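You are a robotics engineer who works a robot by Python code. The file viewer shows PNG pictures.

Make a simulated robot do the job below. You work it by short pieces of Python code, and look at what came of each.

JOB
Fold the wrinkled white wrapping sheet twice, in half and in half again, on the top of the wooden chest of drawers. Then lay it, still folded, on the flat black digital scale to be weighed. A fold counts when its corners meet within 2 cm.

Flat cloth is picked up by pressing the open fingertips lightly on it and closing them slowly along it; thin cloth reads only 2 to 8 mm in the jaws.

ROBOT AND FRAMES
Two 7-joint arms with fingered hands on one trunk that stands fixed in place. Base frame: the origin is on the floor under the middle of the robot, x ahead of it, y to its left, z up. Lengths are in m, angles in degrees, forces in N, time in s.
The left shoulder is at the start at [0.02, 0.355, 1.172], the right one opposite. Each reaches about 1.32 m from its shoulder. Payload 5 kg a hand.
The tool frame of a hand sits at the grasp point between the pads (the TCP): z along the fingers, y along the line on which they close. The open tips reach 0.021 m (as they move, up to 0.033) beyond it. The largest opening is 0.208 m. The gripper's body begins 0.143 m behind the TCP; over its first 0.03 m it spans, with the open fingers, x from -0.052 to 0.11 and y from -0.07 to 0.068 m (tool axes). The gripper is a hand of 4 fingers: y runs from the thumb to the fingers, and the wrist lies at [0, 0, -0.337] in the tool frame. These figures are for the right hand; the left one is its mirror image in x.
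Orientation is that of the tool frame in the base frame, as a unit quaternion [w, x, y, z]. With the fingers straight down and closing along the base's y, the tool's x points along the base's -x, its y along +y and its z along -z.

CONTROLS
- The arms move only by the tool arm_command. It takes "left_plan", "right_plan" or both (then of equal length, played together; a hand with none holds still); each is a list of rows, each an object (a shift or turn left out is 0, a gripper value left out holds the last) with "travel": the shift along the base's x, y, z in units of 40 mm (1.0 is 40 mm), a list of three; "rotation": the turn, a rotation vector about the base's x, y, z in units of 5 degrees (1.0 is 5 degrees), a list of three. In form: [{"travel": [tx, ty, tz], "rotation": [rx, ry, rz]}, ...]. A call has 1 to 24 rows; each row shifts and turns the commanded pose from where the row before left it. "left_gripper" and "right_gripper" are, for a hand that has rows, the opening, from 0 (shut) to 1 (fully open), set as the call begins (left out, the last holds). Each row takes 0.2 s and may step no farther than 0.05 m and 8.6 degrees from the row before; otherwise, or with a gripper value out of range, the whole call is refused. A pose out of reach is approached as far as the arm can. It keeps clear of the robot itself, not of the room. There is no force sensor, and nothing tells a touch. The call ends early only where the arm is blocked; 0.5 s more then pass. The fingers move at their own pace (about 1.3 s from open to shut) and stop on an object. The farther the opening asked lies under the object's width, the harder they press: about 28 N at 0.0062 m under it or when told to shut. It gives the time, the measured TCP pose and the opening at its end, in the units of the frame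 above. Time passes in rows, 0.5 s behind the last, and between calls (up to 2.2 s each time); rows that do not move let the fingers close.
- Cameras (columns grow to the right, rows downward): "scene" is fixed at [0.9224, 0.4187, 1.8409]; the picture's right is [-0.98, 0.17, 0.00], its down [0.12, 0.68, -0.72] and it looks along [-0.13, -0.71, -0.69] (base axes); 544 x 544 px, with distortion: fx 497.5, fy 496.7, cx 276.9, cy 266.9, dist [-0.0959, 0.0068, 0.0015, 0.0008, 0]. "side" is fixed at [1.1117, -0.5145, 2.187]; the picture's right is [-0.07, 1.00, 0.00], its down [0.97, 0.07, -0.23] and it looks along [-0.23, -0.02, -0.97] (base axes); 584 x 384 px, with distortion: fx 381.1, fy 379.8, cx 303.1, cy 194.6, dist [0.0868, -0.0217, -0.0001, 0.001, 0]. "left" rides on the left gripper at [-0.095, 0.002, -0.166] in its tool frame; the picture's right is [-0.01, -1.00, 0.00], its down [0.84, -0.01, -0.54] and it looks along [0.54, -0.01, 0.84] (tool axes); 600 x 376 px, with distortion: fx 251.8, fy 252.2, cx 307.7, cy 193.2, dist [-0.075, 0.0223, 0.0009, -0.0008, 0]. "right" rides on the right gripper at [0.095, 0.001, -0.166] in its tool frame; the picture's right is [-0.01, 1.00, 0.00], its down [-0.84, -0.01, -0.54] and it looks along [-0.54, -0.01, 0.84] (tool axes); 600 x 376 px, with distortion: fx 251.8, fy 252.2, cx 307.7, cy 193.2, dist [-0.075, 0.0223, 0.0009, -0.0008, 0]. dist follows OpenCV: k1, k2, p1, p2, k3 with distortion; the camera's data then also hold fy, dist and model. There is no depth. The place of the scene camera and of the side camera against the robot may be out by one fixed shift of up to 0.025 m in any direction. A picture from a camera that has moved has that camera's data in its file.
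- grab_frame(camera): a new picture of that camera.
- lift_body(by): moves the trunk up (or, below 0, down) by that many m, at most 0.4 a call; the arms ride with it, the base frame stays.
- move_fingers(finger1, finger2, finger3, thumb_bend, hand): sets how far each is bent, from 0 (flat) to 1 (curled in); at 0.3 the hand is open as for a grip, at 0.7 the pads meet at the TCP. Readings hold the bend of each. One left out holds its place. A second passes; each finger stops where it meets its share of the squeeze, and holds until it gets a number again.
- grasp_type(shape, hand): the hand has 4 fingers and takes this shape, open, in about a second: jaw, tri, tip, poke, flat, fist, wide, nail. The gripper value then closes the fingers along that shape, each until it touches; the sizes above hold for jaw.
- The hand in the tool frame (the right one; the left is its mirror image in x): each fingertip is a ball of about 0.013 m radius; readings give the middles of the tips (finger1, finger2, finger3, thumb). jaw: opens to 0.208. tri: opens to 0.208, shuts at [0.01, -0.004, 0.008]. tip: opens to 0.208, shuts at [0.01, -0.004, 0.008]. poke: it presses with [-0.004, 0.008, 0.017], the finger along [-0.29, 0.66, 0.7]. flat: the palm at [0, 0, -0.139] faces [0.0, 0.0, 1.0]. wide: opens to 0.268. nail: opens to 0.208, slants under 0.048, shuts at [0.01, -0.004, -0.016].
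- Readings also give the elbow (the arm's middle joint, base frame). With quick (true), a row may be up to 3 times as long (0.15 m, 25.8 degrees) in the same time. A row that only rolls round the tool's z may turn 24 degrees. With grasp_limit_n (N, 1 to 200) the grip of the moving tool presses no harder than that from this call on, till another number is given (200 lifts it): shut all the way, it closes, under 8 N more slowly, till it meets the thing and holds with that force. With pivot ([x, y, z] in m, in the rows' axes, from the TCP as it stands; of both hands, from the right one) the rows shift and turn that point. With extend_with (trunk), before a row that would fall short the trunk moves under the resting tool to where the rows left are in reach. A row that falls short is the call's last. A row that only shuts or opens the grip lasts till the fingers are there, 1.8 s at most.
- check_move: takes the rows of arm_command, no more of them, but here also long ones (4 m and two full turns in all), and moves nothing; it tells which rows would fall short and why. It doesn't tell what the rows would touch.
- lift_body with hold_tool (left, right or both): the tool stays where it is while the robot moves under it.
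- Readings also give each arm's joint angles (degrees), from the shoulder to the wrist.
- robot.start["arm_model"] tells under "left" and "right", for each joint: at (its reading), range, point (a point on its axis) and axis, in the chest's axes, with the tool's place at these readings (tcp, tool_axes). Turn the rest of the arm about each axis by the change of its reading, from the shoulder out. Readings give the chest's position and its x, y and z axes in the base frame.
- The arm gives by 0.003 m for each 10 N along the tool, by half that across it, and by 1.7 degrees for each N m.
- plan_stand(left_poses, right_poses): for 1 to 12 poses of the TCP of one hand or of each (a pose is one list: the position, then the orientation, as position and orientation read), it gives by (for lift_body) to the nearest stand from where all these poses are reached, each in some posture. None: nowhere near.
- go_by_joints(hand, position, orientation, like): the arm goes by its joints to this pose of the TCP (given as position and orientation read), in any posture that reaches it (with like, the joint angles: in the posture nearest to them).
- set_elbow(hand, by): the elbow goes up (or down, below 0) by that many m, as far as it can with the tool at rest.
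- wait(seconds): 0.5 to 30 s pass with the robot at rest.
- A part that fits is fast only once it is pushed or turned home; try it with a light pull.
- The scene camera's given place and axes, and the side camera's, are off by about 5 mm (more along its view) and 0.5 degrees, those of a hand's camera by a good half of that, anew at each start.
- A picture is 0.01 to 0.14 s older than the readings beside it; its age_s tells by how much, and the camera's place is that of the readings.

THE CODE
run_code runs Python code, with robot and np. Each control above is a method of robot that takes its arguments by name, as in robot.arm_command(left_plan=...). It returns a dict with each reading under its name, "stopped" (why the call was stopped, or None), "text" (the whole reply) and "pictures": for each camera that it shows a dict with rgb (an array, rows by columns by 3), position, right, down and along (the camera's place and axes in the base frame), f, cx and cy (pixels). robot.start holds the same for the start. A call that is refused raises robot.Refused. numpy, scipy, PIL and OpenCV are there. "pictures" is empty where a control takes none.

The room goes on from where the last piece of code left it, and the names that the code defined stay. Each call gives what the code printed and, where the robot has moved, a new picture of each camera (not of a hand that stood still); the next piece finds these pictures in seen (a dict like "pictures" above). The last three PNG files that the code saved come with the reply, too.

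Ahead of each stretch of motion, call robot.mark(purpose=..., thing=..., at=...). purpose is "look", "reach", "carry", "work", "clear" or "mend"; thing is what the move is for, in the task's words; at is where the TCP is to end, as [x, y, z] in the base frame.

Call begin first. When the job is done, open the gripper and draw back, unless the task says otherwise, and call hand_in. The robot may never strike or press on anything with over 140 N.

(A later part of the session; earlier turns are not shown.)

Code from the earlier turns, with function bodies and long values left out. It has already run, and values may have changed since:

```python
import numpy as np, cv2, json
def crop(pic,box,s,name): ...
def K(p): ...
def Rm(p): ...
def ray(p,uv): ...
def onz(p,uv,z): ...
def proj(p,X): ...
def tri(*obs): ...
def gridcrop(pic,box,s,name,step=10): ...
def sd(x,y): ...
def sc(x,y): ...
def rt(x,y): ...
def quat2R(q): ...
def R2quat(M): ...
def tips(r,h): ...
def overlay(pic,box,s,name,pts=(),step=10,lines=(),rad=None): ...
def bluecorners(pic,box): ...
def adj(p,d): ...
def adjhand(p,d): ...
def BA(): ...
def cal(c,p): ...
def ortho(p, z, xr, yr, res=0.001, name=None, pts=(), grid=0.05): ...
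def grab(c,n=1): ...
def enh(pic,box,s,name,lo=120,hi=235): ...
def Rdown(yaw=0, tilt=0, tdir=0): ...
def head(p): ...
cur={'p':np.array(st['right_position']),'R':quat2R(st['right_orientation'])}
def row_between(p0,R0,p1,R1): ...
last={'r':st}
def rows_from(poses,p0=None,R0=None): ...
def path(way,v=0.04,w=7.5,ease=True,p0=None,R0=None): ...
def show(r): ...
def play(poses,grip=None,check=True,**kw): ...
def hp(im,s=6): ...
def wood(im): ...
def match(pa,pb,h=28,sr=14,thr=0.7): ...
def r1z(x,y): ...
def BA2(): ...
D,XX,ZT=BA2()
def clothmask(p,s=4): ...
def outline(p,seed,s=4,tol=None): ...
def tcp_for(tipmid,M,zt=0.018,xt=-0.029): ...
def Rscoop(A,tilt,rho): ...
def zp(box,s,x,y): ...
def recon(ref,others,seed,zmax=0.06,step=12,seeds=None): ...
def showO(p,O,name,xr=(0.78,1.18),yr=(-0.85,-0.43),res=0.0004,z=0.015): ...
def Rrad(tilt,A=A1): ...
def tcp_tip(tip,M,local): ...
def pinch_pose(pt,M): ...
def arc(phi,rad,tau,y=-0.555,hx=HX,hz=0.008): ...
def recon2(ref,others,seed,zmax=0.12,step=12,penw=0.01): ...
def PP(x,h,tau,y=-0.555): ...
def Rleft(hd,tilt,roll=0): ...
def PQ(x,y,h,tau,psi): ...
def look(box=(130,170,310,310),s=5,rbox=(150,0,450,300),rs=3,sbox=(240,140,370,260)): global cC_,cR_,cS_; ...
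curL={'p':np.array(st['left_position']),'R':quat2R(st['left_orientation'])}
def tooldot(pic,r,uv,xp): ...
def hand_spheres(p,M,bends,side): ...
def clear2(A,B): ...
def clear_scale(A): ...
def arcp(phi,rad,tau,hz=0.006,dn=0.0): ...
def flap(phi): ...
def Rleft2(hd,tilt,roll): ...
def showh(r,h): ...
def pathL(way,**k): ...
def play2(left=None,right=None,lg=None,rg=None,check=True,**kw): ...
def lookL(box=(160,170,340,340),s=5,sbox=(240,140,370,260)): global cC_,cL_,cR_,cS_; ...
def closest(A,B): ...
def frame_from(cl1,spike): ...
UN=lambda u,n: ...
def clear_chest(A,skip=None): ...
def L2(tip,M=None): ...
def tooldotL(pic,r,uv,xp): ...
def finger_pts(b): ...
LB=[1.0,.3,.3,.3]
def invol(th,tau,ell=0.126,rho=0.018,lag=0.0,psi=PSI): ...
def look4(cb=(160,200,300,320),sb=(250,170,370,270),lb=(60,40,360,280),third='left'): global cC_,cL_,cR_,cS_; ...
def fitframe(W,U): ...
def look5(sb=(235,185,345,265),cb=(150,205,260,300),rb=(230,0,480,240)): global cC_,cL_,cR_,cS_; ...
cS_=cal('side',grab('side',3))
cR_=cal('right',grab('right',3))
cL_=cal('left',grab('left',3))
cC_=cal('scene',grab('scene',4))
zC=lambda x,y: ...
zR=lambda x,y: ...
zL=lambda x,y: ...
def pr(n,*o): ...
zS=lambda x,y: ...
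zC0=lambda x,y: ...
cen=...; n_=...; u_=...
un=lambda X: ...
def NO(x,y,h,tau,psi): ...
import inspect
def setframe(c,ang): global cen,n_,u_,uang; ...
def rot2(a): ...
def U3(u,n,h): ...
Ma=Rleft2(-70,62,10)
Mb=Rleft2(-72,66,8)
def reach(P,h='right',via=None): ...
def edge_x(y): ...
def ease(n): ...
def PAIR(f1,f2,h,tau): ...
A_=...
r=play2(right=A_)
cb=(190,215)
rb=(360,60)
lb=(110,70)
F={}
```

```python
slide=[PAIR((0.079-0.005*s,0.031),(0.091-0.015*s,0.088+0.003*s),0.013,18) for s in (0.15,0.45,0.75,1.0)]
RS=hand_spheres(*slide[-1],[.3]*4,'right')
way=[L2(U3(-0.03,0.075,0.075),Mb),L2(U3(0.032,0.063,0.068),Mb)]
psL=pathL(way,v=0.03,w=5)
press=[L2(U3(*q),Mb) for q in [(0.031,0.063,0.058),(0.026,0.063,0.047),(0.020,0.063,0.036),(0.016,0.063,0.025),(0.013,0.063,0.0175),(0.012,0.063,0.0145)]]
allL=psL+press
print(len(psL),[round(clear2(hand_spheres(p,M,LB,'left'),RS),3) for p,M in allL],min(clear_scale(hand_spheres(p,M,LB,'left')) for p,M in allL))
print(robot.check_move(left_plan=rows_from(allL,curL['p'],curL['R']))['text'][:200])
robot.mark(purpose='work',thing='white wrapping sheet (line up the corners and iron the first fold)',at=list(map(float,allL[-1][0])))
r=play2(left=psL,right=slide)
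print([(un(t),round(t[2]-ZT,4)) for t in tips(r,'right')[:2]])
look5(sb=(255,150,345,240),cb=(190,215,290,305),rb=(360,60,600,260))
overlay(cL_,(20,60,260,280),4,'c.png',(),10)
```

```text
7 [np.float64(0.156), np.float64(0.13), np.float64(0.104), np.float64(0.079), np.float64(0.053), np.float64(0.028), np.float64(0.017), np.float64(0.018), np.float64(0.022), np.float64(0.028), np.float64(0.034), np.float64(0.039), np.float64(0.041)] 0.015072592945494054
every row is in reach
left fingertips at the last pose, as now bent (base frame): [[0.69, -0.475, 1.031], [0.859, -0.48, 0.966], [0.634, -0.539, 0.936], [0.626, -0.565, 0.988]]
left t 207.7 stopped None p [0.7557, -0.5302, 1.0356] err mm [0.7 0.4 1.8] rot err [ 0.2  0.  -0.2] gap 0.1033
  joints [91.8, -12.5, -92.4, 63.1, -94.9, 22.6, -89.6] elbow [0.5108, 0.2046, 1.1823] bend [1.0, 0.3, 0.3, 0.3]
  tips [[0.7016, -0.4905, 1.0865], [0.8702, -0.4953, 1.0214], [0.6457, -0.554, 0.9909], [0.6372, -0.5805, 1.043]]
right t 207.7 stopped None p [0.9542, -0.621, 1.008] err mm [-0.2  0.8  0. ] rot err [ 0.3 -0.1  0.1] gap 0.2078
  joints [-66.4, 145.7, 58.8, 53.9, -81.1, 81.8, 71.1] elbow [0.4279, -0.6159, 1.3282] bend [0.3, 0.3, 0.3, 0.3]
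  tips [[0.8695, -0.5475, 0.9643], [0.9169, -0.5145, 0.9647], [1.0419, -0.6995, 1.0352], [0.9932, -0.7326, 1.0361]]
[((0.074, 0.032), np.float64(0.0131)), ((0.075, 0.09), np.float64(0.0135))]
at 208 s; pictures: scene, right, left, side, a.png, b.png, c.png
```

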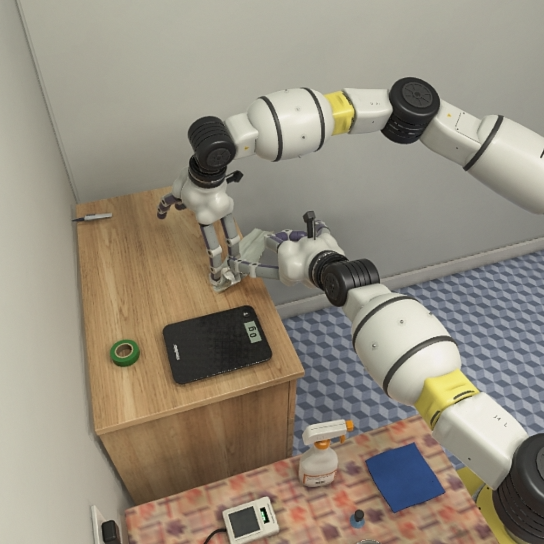

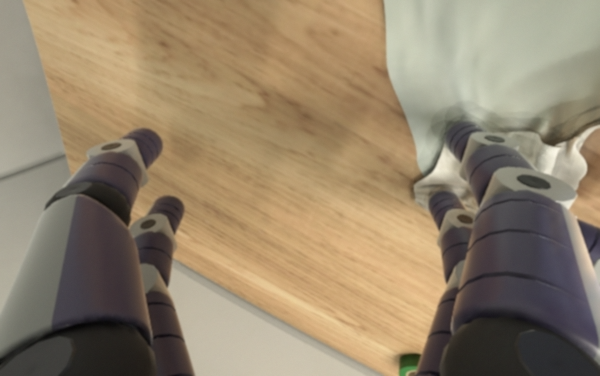

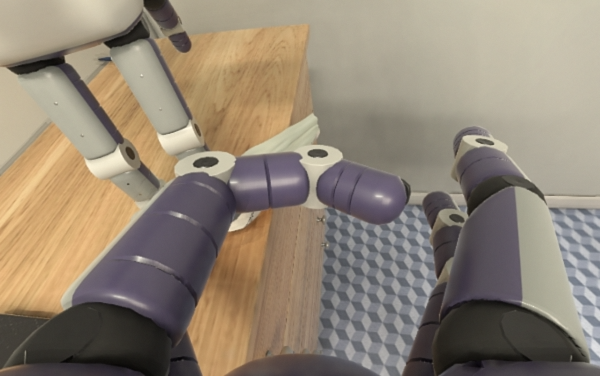

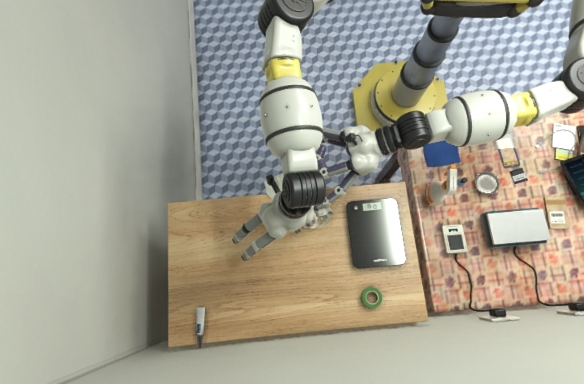

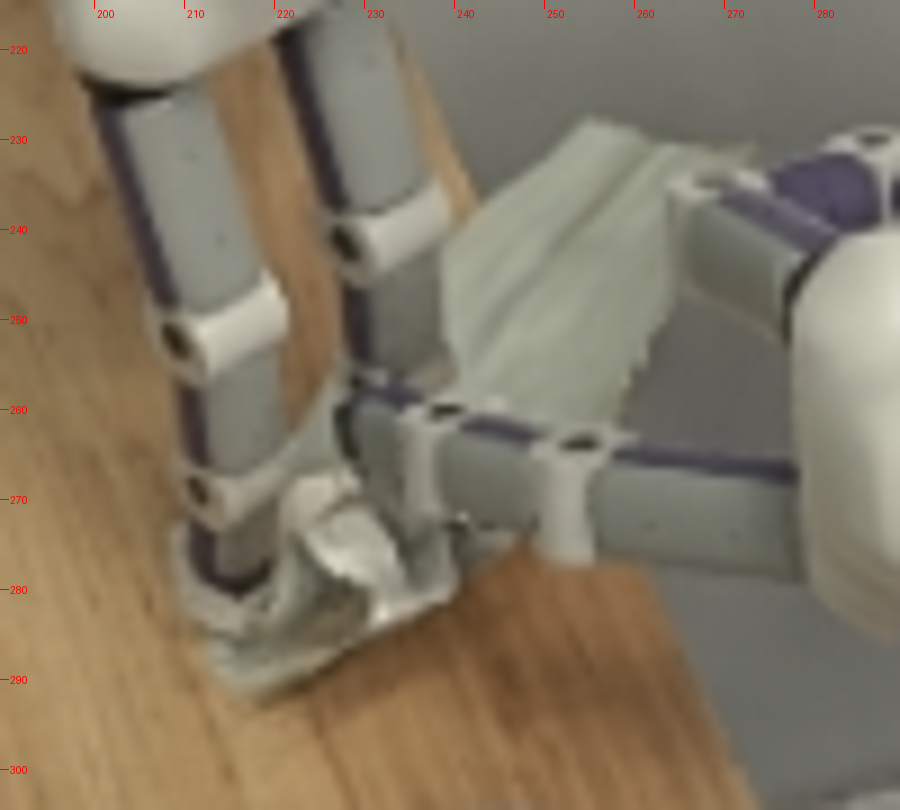

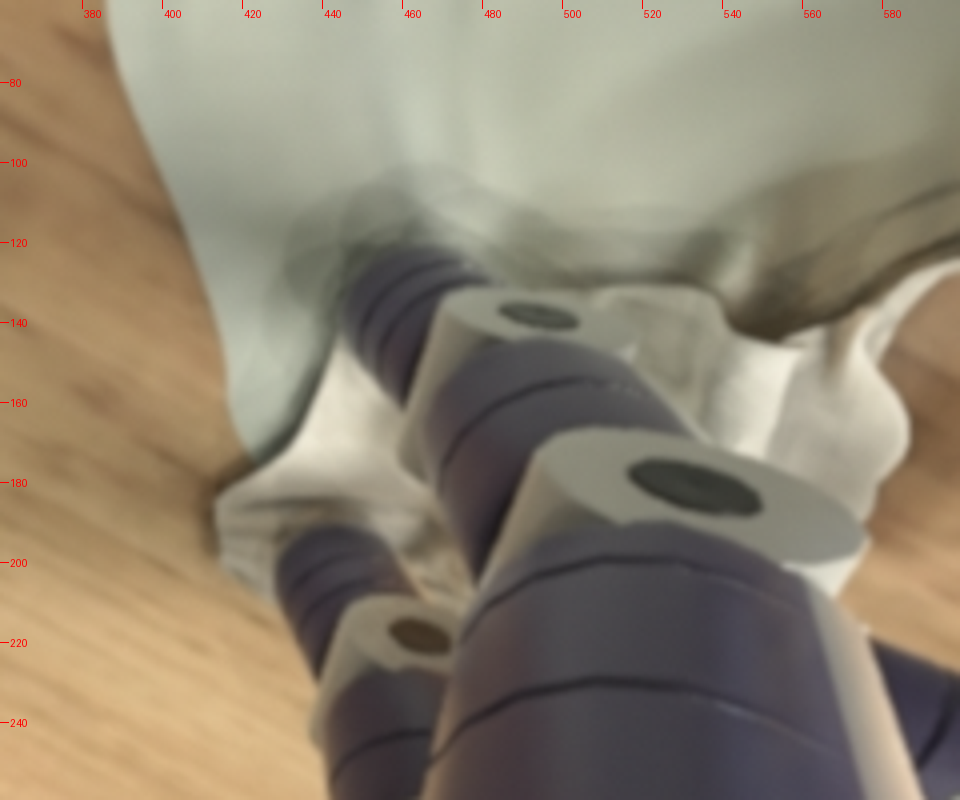

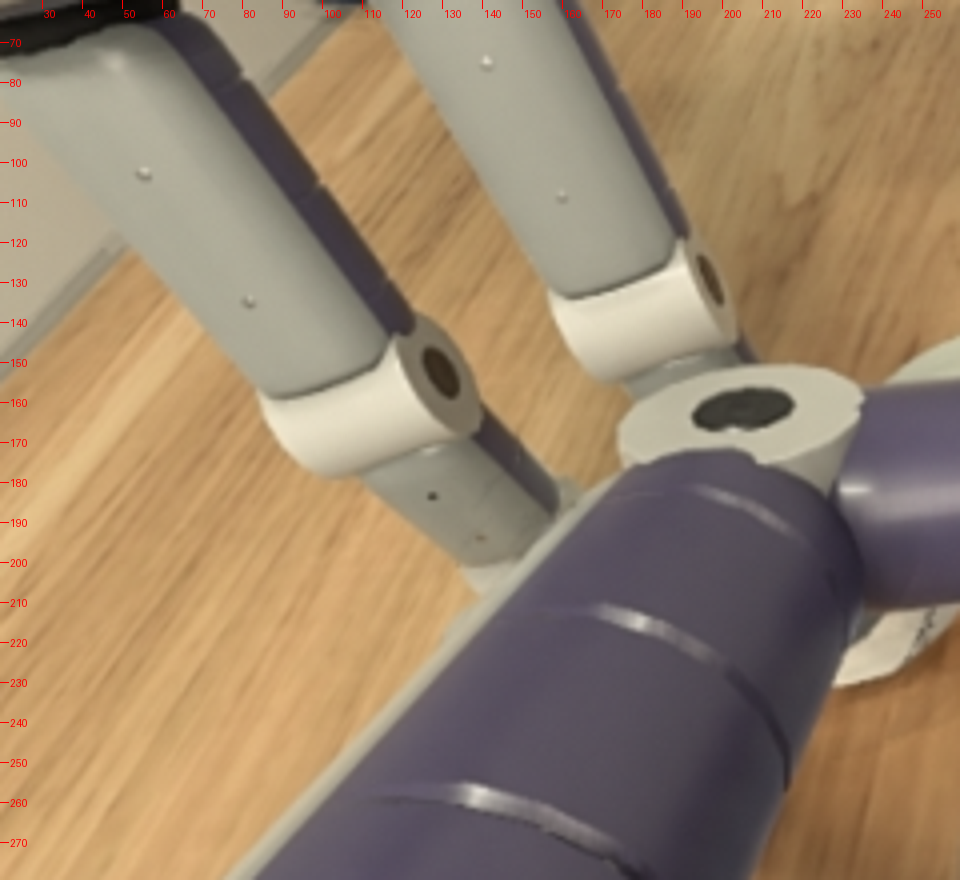

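```python
press=[L2(U3(*q),Mb) for q in [(0.030,0.063,0.059),(0.025,0.063,0.048),(0.018,0.063,0.037),(0.012,0.063,0.026),(0.008,0.063,0.018),(0.006,0.063,0.0135),(0.006,0.063,0.0135)]]
print(min(clear_scale(hand_spheres(p,M,LB,'left')) for p,M in press))
robot.mark(purpose='work',thing='white wrapping sheet (iron the first fold)',at=list(map(float,press[-1][0])))
r=play2(left=press)
t=tips(r,'left')[1]; print(un(t),t[2]-ZT)
look5(sb=(275,170,345,240),cb=(190,215,290,305),rb=(360,60,600,260))
overlay(cL_,(60,60,300,240),4,'c.png',(),10)
```

```text
0.013253645189150738
left t 209.9 stopped None p [0.7414, -0.5108, 0.9805] err mm [ 1.7 -1.2  1.2] rot err [ 0.1 -0.9 -0.2] gap 0.1033
  joints [89.5, -9.6, -96.5, 69.0, -107.6, 18.8, -77.9] elbow [0.517, 0.2311, 1.1664] bend [1.0, 0.29, 0.3, 0.3]
  tips [[0.6865, -0.4709, 1.0304], [0.8584, -0.476, 0.9683], [0.6321, -0.5347, 0.9341], [0.6228, -0.561, 0.9862]]
(0.009, 0.065) 0.017052721727819464
at 210 s; pictures: scene, left, side, a.png, b.png, c.png
```

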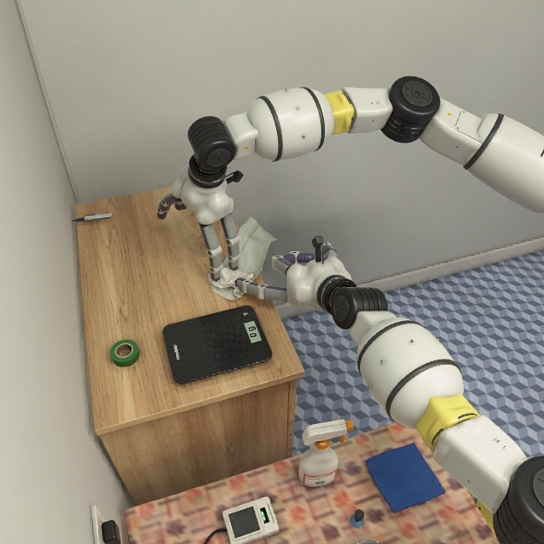

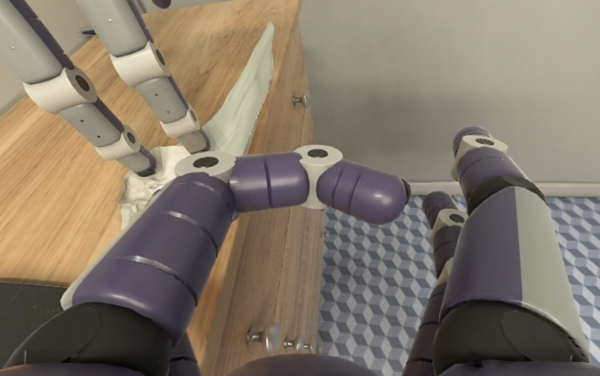

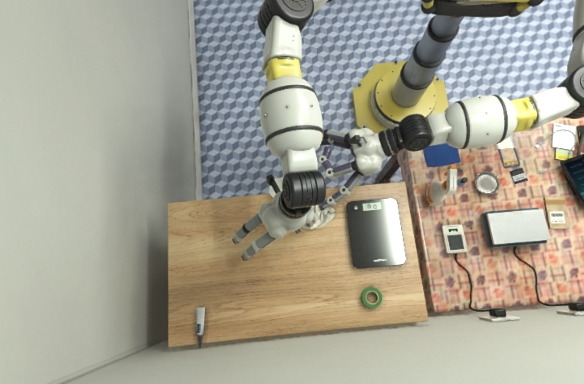

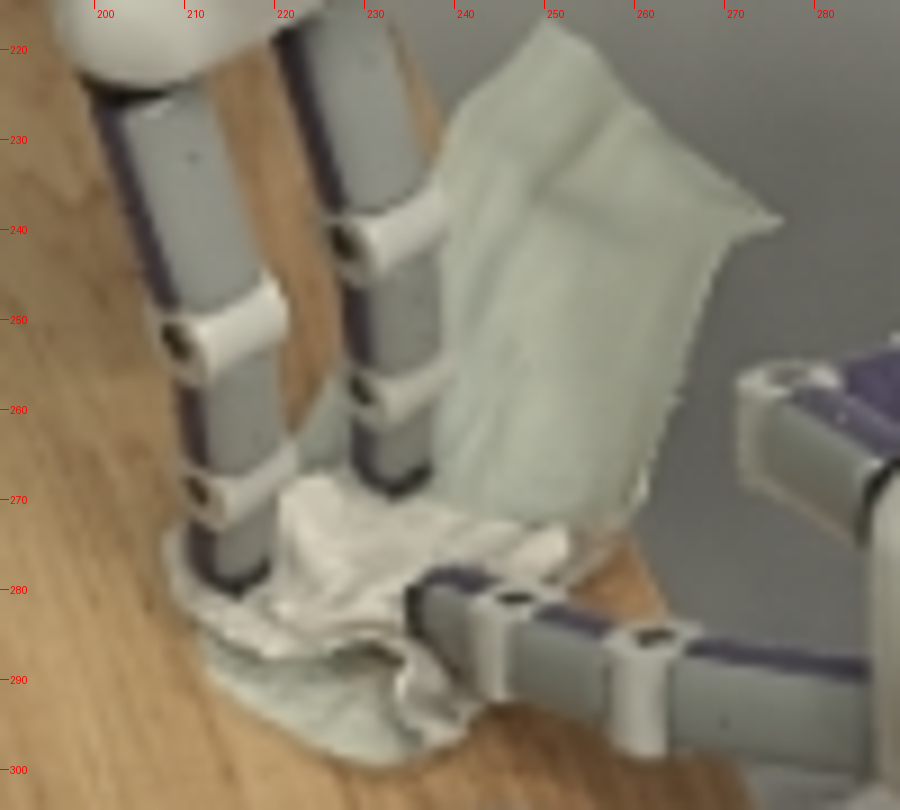

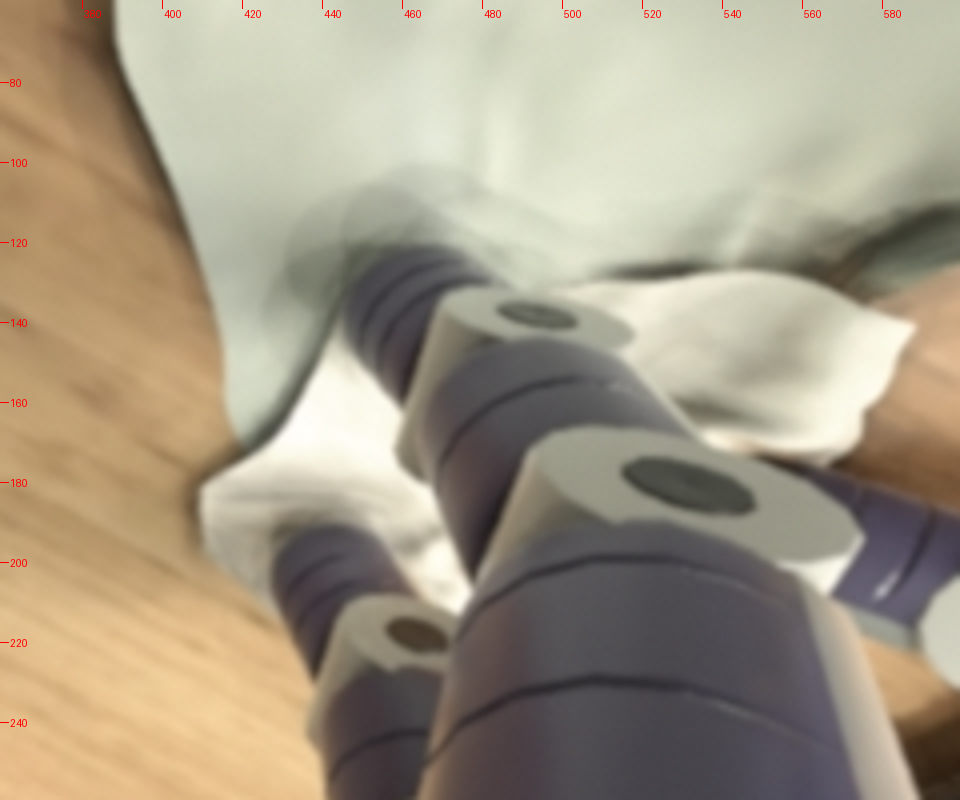

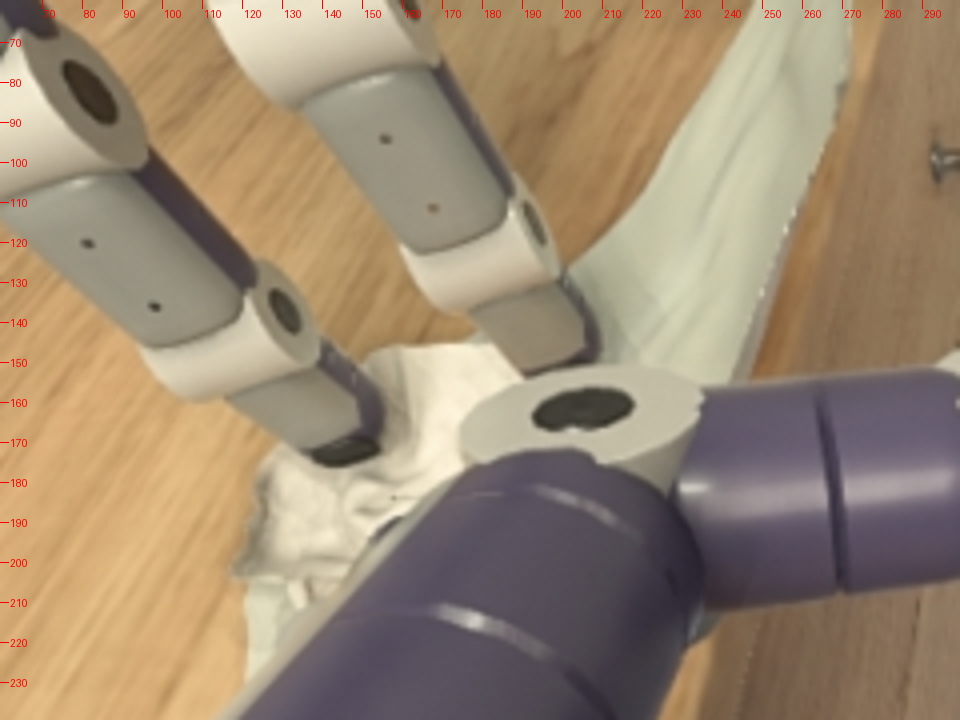

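```python
lb=(60,60)
cen_prev,u_prev=cen.copy(),uang
C=np.ravel(onz(cR_,zp(rb,4,228,415),ZT+0.003)); 
E=np.ravel(onz(cC_,zp(cb,9,212,668),ZT+0.003)); print('C',C,'elbow',E,np.degrees(np.arctan2(*(E-C)[1::-1]))-127.4)
setframe([0,0],-47); setframe(C[:2]-0.111*u_-0.054*n_,-47); print(cen)
print('elbow',un(E),[un(t) for t in tips(robot.arm_command.__self__.start if False else last['r'],'left')[1:2]])
print('pins',[un((cur['p']+cur['R']@np.array([sx*.029,.117,.008]))) for sx in (1,-1)])
X=pr('cl3',(cR_,zp(rb,4,200,492)),(cL_,zp(lb,4,372,350)));print(un(X))
X=pr('kink',(cC_,zp(cb,9,562,530)),(cR_,zp(rb,4,912,325)));print(un(X))
X=pr('flap corner',(cC_,zp(cb,9,168,570)),(cL_,zp(lb,4,270,455)));print(un(X))
X=pr('flap bump',(cC_,zp(cb,9,205,630)),(cL_,zp(lb,4,232,572)));print(un(X))
X=pr('spike',(cC_,zp(cb,9,785,220)),(cL_,(272,55)));print(un(X))
for nm,px in [('cl3',(200,492)),('K1a',(205,545)),('K1b',(265,600)),('edge',(335,330)),('redge',(740,268)),('redge2',(600,285))]:
    print(nm,[un(np.ravel(onz(cR_,zp(rb,4,*px),ZT+h))) for h in (0.003,0.012,0.02)])
for nm,px in [('crease L',(450,740)),('left edge',(370,765)),('left edge',(270,725)),('hump L',(400,665)),('flap edge',(265,655)),('flap edge',(330,645))]:
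    print(nm,[un(np.ravel(onz(cC_,zp(cb,9,*px),ZT+h))) for h in (0.003,0.012,0.02,0.03)])
overlay(cS_,(290,185,345,240),16,'c.png',[U3(0.085,0.10,0.003),U3(0.062,0.121,0.003),U3(-0.01,0.105,0.003)],10)
overlay(cC_,(200,255,265,305),16,'a.png',[U3(0.085,0.10,0.003),U3(0.062,0.121,0.003),U3(-0.01,0.105,0.003)],5)
overlay(cL_,(100,120,210,250),8,'b.png',[U3(0.085,0.10,0.003),U3(0.062,0.121,0.003),U3(0.111,0.054,0.003)],10)
```

```text
C [ 0.90740478 -0.55393536  0.95422162] elbow [ 0.92612259 -0.47793397  0.95422162] -51.23559556260824
[ 0.79220987 -0.50958301]
elbow (0.068, 0.12) [(0.021, 0.071)]
pins [(0.081, 0.03), (0.09, 0.088)]
cl3 [ 0.927 -0.543  0.955] h 4 [[-0.3, 4.0], [3.6, -0.1]]
(0.116, 0.076)
kink [ 0.824 -0.497  0.973] h 22 [[0.3, -0.1], [-1.5, 0.8]]
(0.012, 0.032)
flap corner [ 0.934 -0.504  0.963] h 12 [[0.6, 1.6], [-1.1, -4.1]]
(0.093, 0.108)
flap bump [ 0.924 -0.474  0.963] h 12 [[1.3, 2.8], [-2.6, -7.7]]
(0.064, 0.121)
spike [ 0.755 -0.525  1.062] h 111 [[0.6, -2.4], [-3.7, 11.2]]
(-0.014, -0.038)
cl3 [(0.116, 0.073), (0.116, 0.067), (0.117, 0.063)]
K1a [(0.114, 0.086), (0.115, 0.081), (0.115, 0.076)]
K1b [(0.101, 0.101), (0.102, 0.095), (0.103, 0.089)]
edge [(0.092, 0.036), (0.093, 0.033), (0.095, 0.029)]
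redge [(0.027, 0.027), (0.032, 0.024), (0.035, 0.021)]
redge2 [(0.048, 0.029), (0.051, 0.026), (0.054, 0.023)]
crease L [(-0.002, 0.1), (-0.008, 0.106), (-0.013, 0.112), (-0.02, 0.119)]
left edge [(0.009, 0.121), (0.003, 0.126), (-0.002, 0.132), (-0.009, 0.138)]
left edge [(0.041, 0.126), (0.034, 0.132), (0.029, 0.137), (0.022, 0.144)]
hump L [(0.027, 0.087), (0.021, 0.093), (0.016, 0.099), (0.009, 0.106)]
flap edge [(0.06, 0.107), (0.053, 0.113), (0.048, 0.118), (0.041, 0.125)]
flap edge [(0.048, 0.093), (0.042, 0.099), (0.036, 0.105), (0.029, 0.111)]
at 210 s; pictures: c.png, a.png, b.png
```

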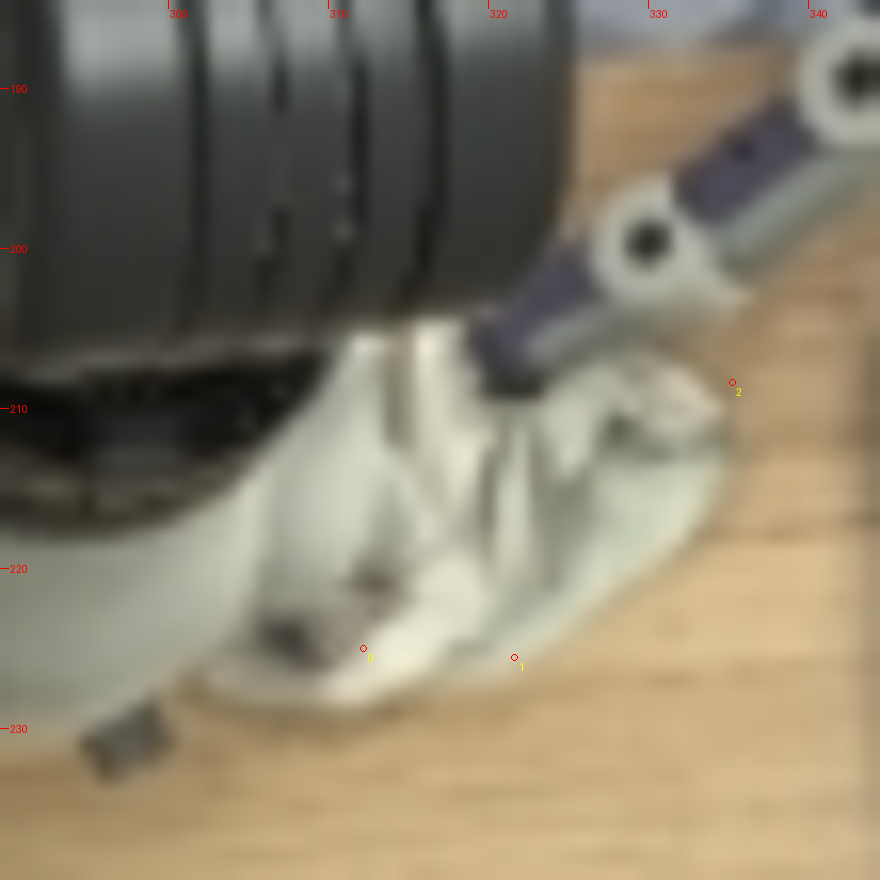

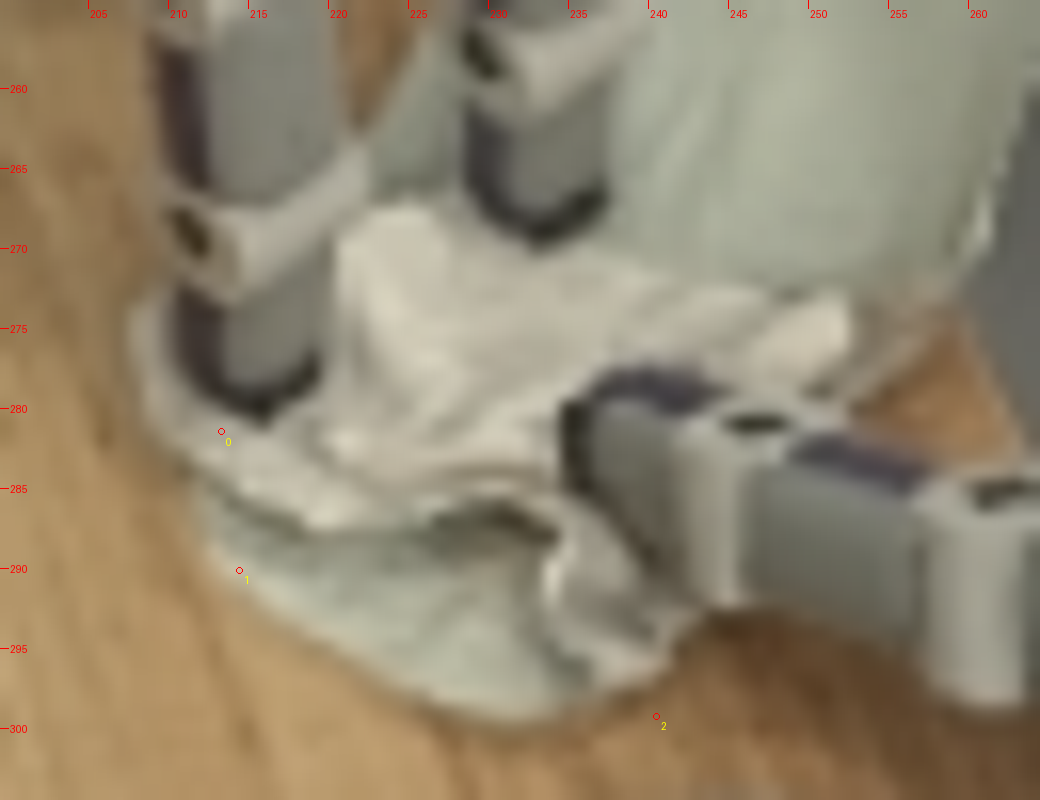

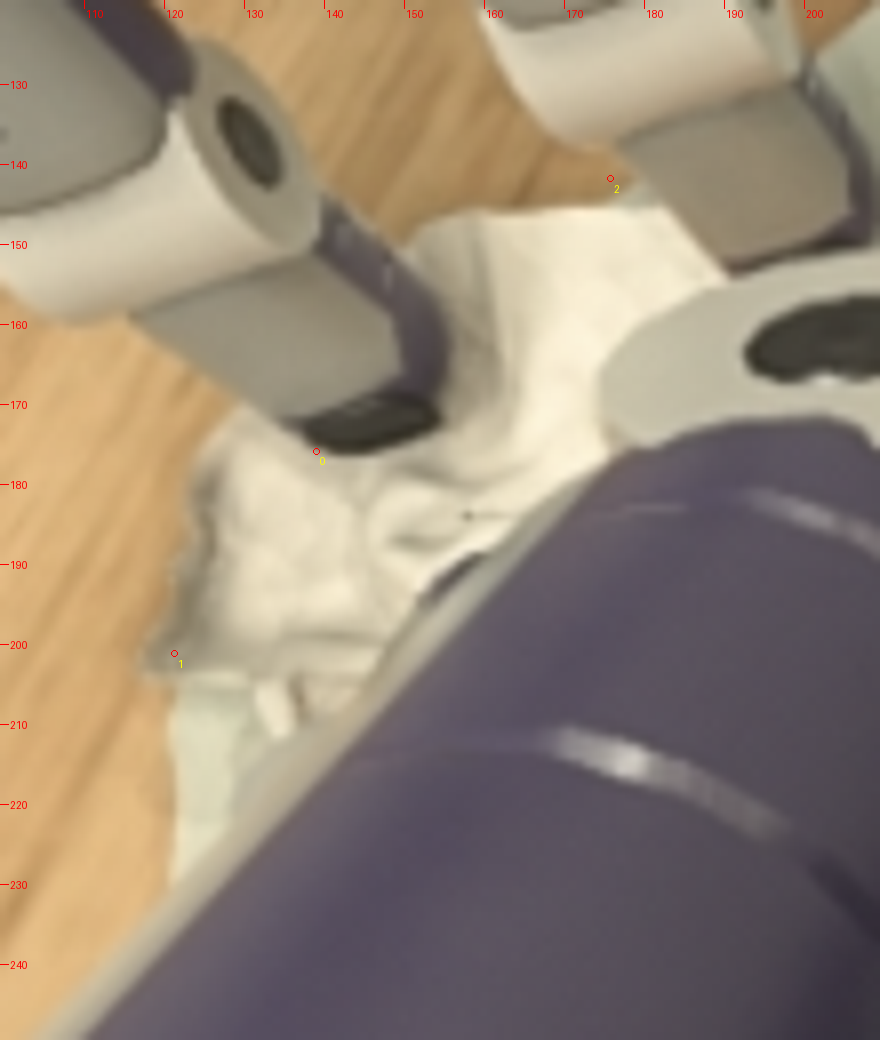

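```python
f1=np.array(un(cur['p']+cur['R']@np.array([.029,.117,.008]))); f2=np.array(un(cur['p']+cur['R']@np.array([-.029,.117,.008])))
swing=[PAIR(f1,f1+rot2(a)@(f2-f1),0.013,18) for a in (2,6,10,14,16.5)]
print(f1,f1+rot2(16.5)@(f2-f1))
AL=hand_spheres(curL['p'],curL['R'],LB,'left')
print([round(clear2(hand_spheres(p,M,[.3]*4,'right'),AL),3) for p,M in swing],robot.check_move(right_plan=rows_from(swing))['text'][:200])
RS=hand_spheres(*swing[-1],[.3]*4,'right')
for M,nm in [(Ma,'70/62/10'),(Rleft2(-64,58,12),'64/58/12'),(Rleft2(-60,54,14),'60/54/14'),(Rleft2(-56,52,14),'56/52/14')]:
    print(nm)
    for q in [(0.040,0.103,0.045),(0.040,0.103,0.016),(0.0,0.10,0.0135)]:
        P=L2(U3(*q),M); A=hand_spheres(P[0],P[1],LB,'left')
        t=robot.check_move(left_plan=rows_from([P],curL['p'],curL['R']))['text']
        print(q,U3(*q).round(3),'R',round(clear2(A,RS),3),'scale',round(clear_scale(A),3),'chest',round(clear_chest(A,1),3),t[:21] if t.startswith('every') else t[:130])
```

```text
[0.081 0.03 ] [0.07315649 0.08816768]
[np.float64(0.045), np.float64(0.041), np.float64(0.038), np.float64(0.034), np.float64(0.031)] every row is in reach
right fingertips at the last pose, as now bent (base frame): [[0.87, -0.548, 0.964], [0.906, -0.503, 0.964], [1.079, -0.644, 1.035], [1.041, -0.69, 1.036]]
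70/62/10
(0.04, 0.103, 0.045) [ 0.895 -0.469  0.996] R 0.002 scale 0.041 chest 0.081 every row is in reach
(0.04, 0.103, 0.016) [ 0.895 -0.469  0.967] R 0.009 scale 0.015 chest 0.052 every row is in reach
(0.0, 0.1, 0.0135) [ 0.865 -0.441  0.965] R 0.045 scale -0.002 chest 0.055 every row is in reach
64/58/12
(0.04, 0.103, 0.045) [ 0.895 -0.469  0.996] R 0.002 scale 0.046 chest 0.086 every row is in reach
(0.04, 0.103, 0.016) [ 0.895 -0.469  0.967] R 0.009 scale 0.021 chest 0.059 every row is in reach
(0.0, 0.1, 0.0135) [ 0.865 -0.441  0.965] R 0.045 scale 0.002 chest 0.067 every row is in reach
60/54/14
(0.04, 0.103, 0.045) [ 0.895 -0.469  0.996] R 0.002 scale 0.05 chest 0.083 left hand would fall short: row 1 (row 1: the arm would meet the robot's body; short by 0.017 m and 5.0 degrees; no clear posture 
(0.04, 0.103, 0.016) [ 0.895 -0.469  0.967] R 0.009 scale 0.027 chest 0.057 left hand would fall short: row 1 (row 1: the arm would meet the robot's body; short by 0.015 m and 5.0 degrees; no clear posture 
(0.0, 0.1, 0.0135) [ 0.865 -0.441  0.965] R 0.045 scale 0.006 chest 0.065 every row is in reach
56/52/14
(0.04, 0.103, 0.045) [ 0.895 -0.469  0.996] R 0.002 scale 0.053 chest 0.083 left hand would fall short: row 1 (row 1: the arm would meet the robot's body; short by 0.026 m and 9.0 degrees; no clear posture 
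(0.04, 0.103, 0.016) [ 0.895 -0.469  0.967] R 0.009 scale 0.031 chest 0.056 left hand would fall short: row 1 (row 1: the arm would meet the robot's body; short by 0.025 m and 9.0 degrees; no clear posture 
(0.0, 0.1, 0.0135) [ 0.865 -0.441  0.965] R 0.045 scale 0.009 chest 0.065 left hand would fall short: row 1 (row 1: the arm would meet the robot's body; short by 0.004 m and 3.0 degrees; no clear posture
at 210 s; pictures: scene, side
```

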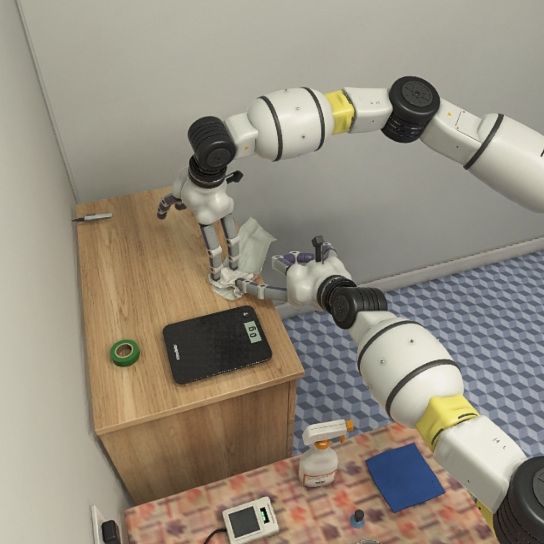

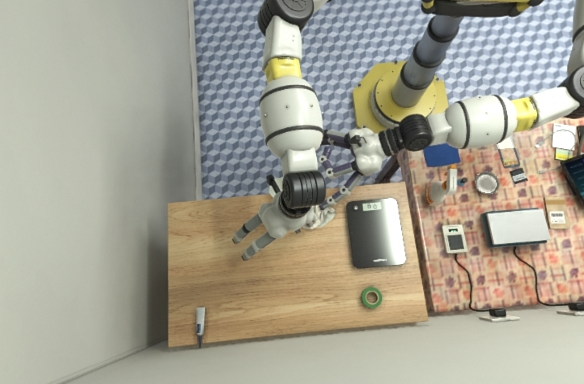

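```python
robot.mark(purpose='work',thing='white wrapping sheet (line up the corners of the first fold)',at=list(map(float,swing[-1][0])))
r=play2(right=swing)
print([(un(t),round(t[2]-ZT,4)) for t in tips(r,'right')[:2]])
look5(sb=(275,170,345,240),cb=(190,215,290,305),rb=(360,60,600,260))
overlay(cC_,(200,250,265,305),16,'a.png',[U3(0.085,0.10,0.003),U3(0.062,0.121,0.003),U3(0.111,0.054,0.003)],5)
overlay(cR_,(360,60,600,260),4,'b.png',[U3(0.085,0.10,0.003),U3(0.062,0.121,0.003),U3(0.111,0.054,0.003)],20)
overlay(cL_,(100,120,210,250),8,'c.png',[U3(0.085,0.10,0.003),U3(0.062,0.121,0.003),U3(0.111,0.054,0.003)],10)
```

```text
right t 211.5 stopped None p [0.9722, -0.594, 1.0076] err mm [ 0.   0.6 -0.4] rot err [ 0.1  0.3 -0.1] gap 0.2078
  joints [-66.7, 145.3, 59.8, 55.4, -80.0, 77.8, 56.4] elbow [0.433, -0.617, 1.3312] bend [0.3, 0.31, 0.3, 0.3]
  tips [[0.87, -0.5476, 0.9642], [0.9096, -0.5051, 0.9629], [1.0786, -0.6444, 1.0345], [1.0412, -0.6899, 1.0359]]
[((0.081, 0.031), np.float64(0.013)), ((0.077, 0.089), np.float64(0.0117))]
at 212 s; pictures: scene, right, side, a.png, b.png, c.png
```

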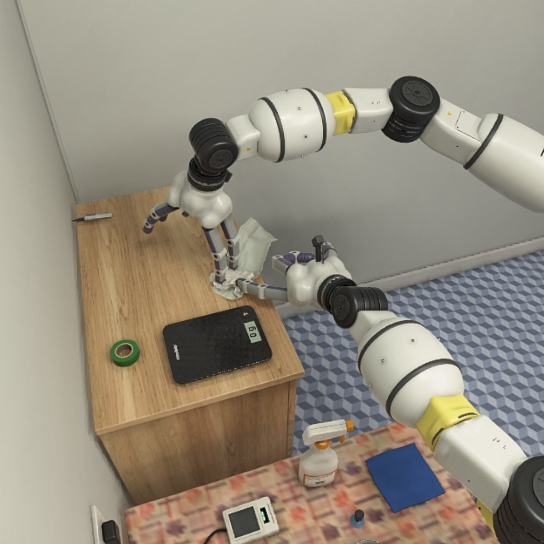

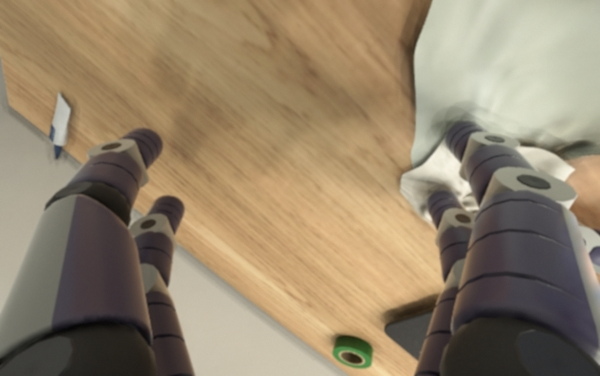

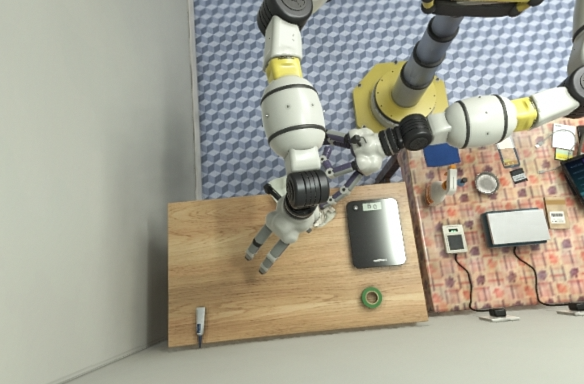

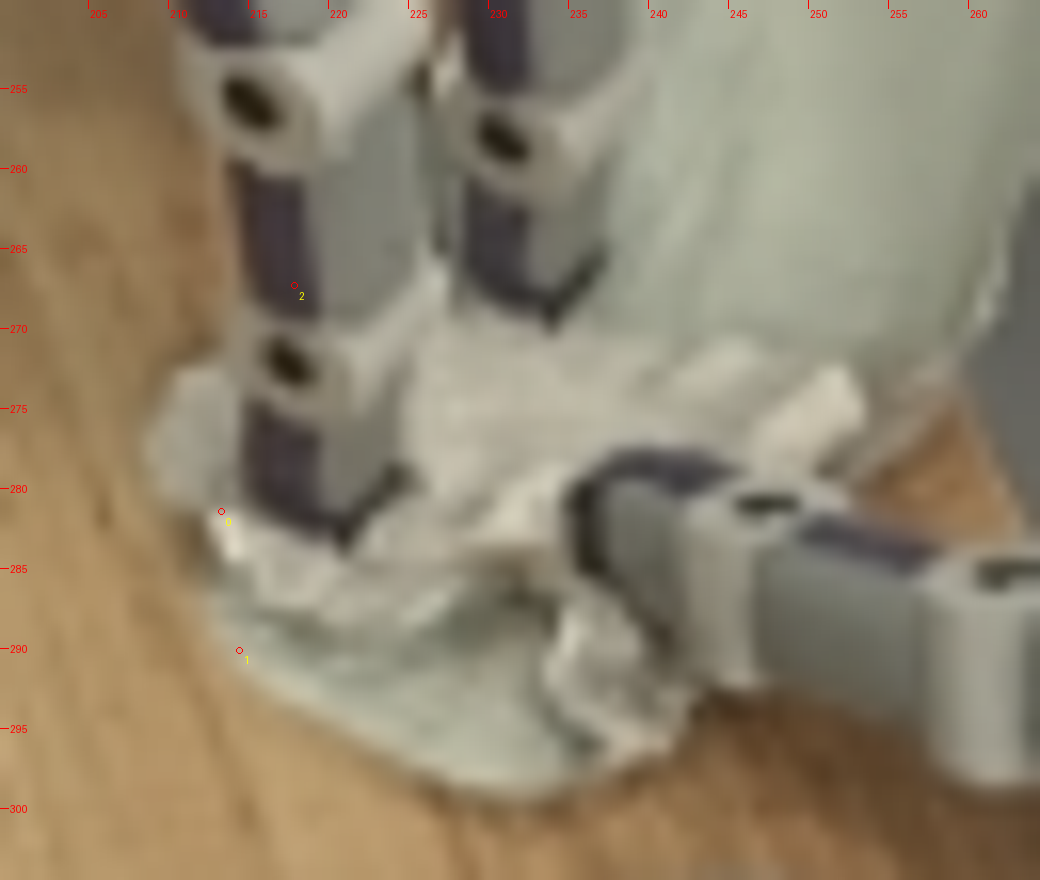

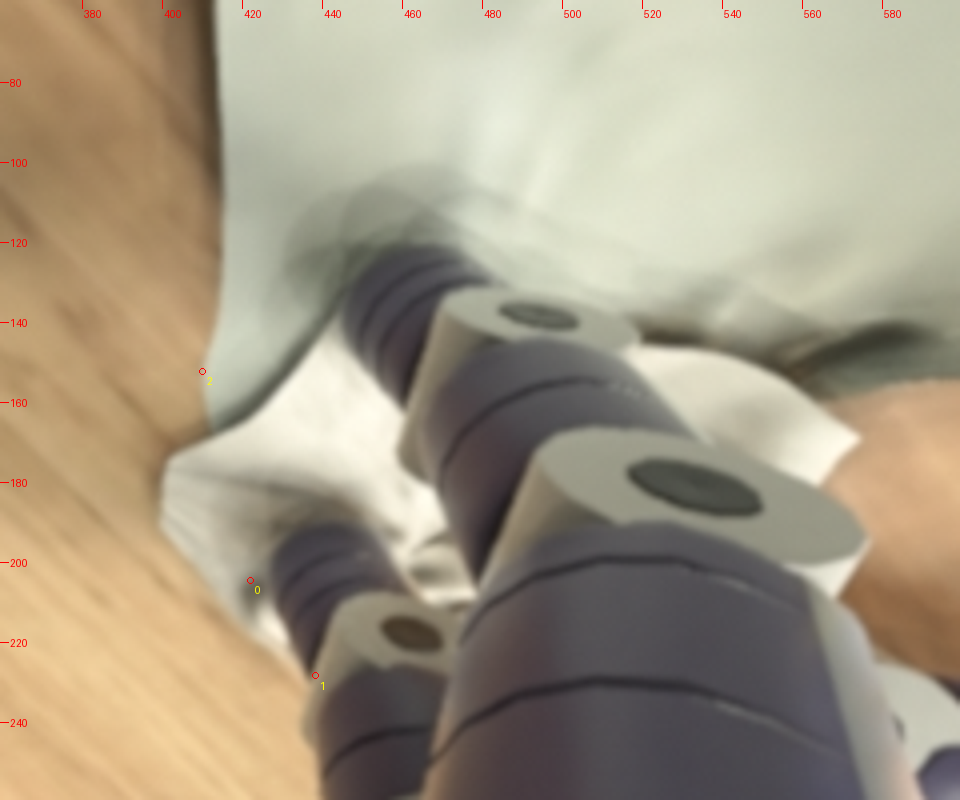

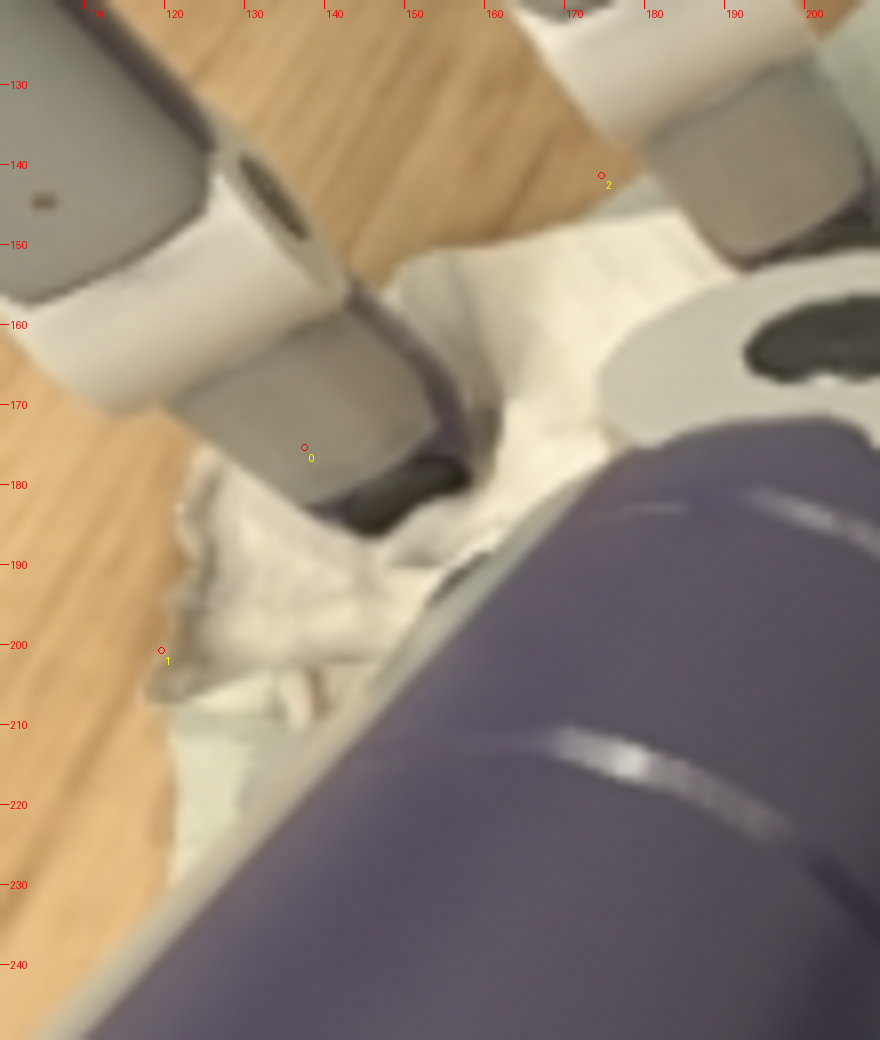

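```python
overlay(cC_,(235,205,290,280),12,'a.png',(),5)
overlay(cL_,(190,5,300,160),6,'b.png',(),10)
overlay(cS_,(255,150,325,215),14,'c.png',(),10)
for nm,px in [('cl3',(168,460)),('K1a',(160,522)),('K1b',(240,620))]:
    print(nm,[un(np.ravel(onz(cR_,zp(rb,4,*px),ZT+h))) for h in (0.003,0.012,0.02)])
```

```text
cl3 [(0.112, 0.076), (0.113, 0.071), (0.114, 0.067)]
K1a [(0.109, 0.091), (0.11, 0.086), (0.111, 0.082)]
K1b [(0.083, 0.111), (0.086, 0.105), (0.088, 0.1)]
at 212 s; pictures: a.png, b.png, c.png
```

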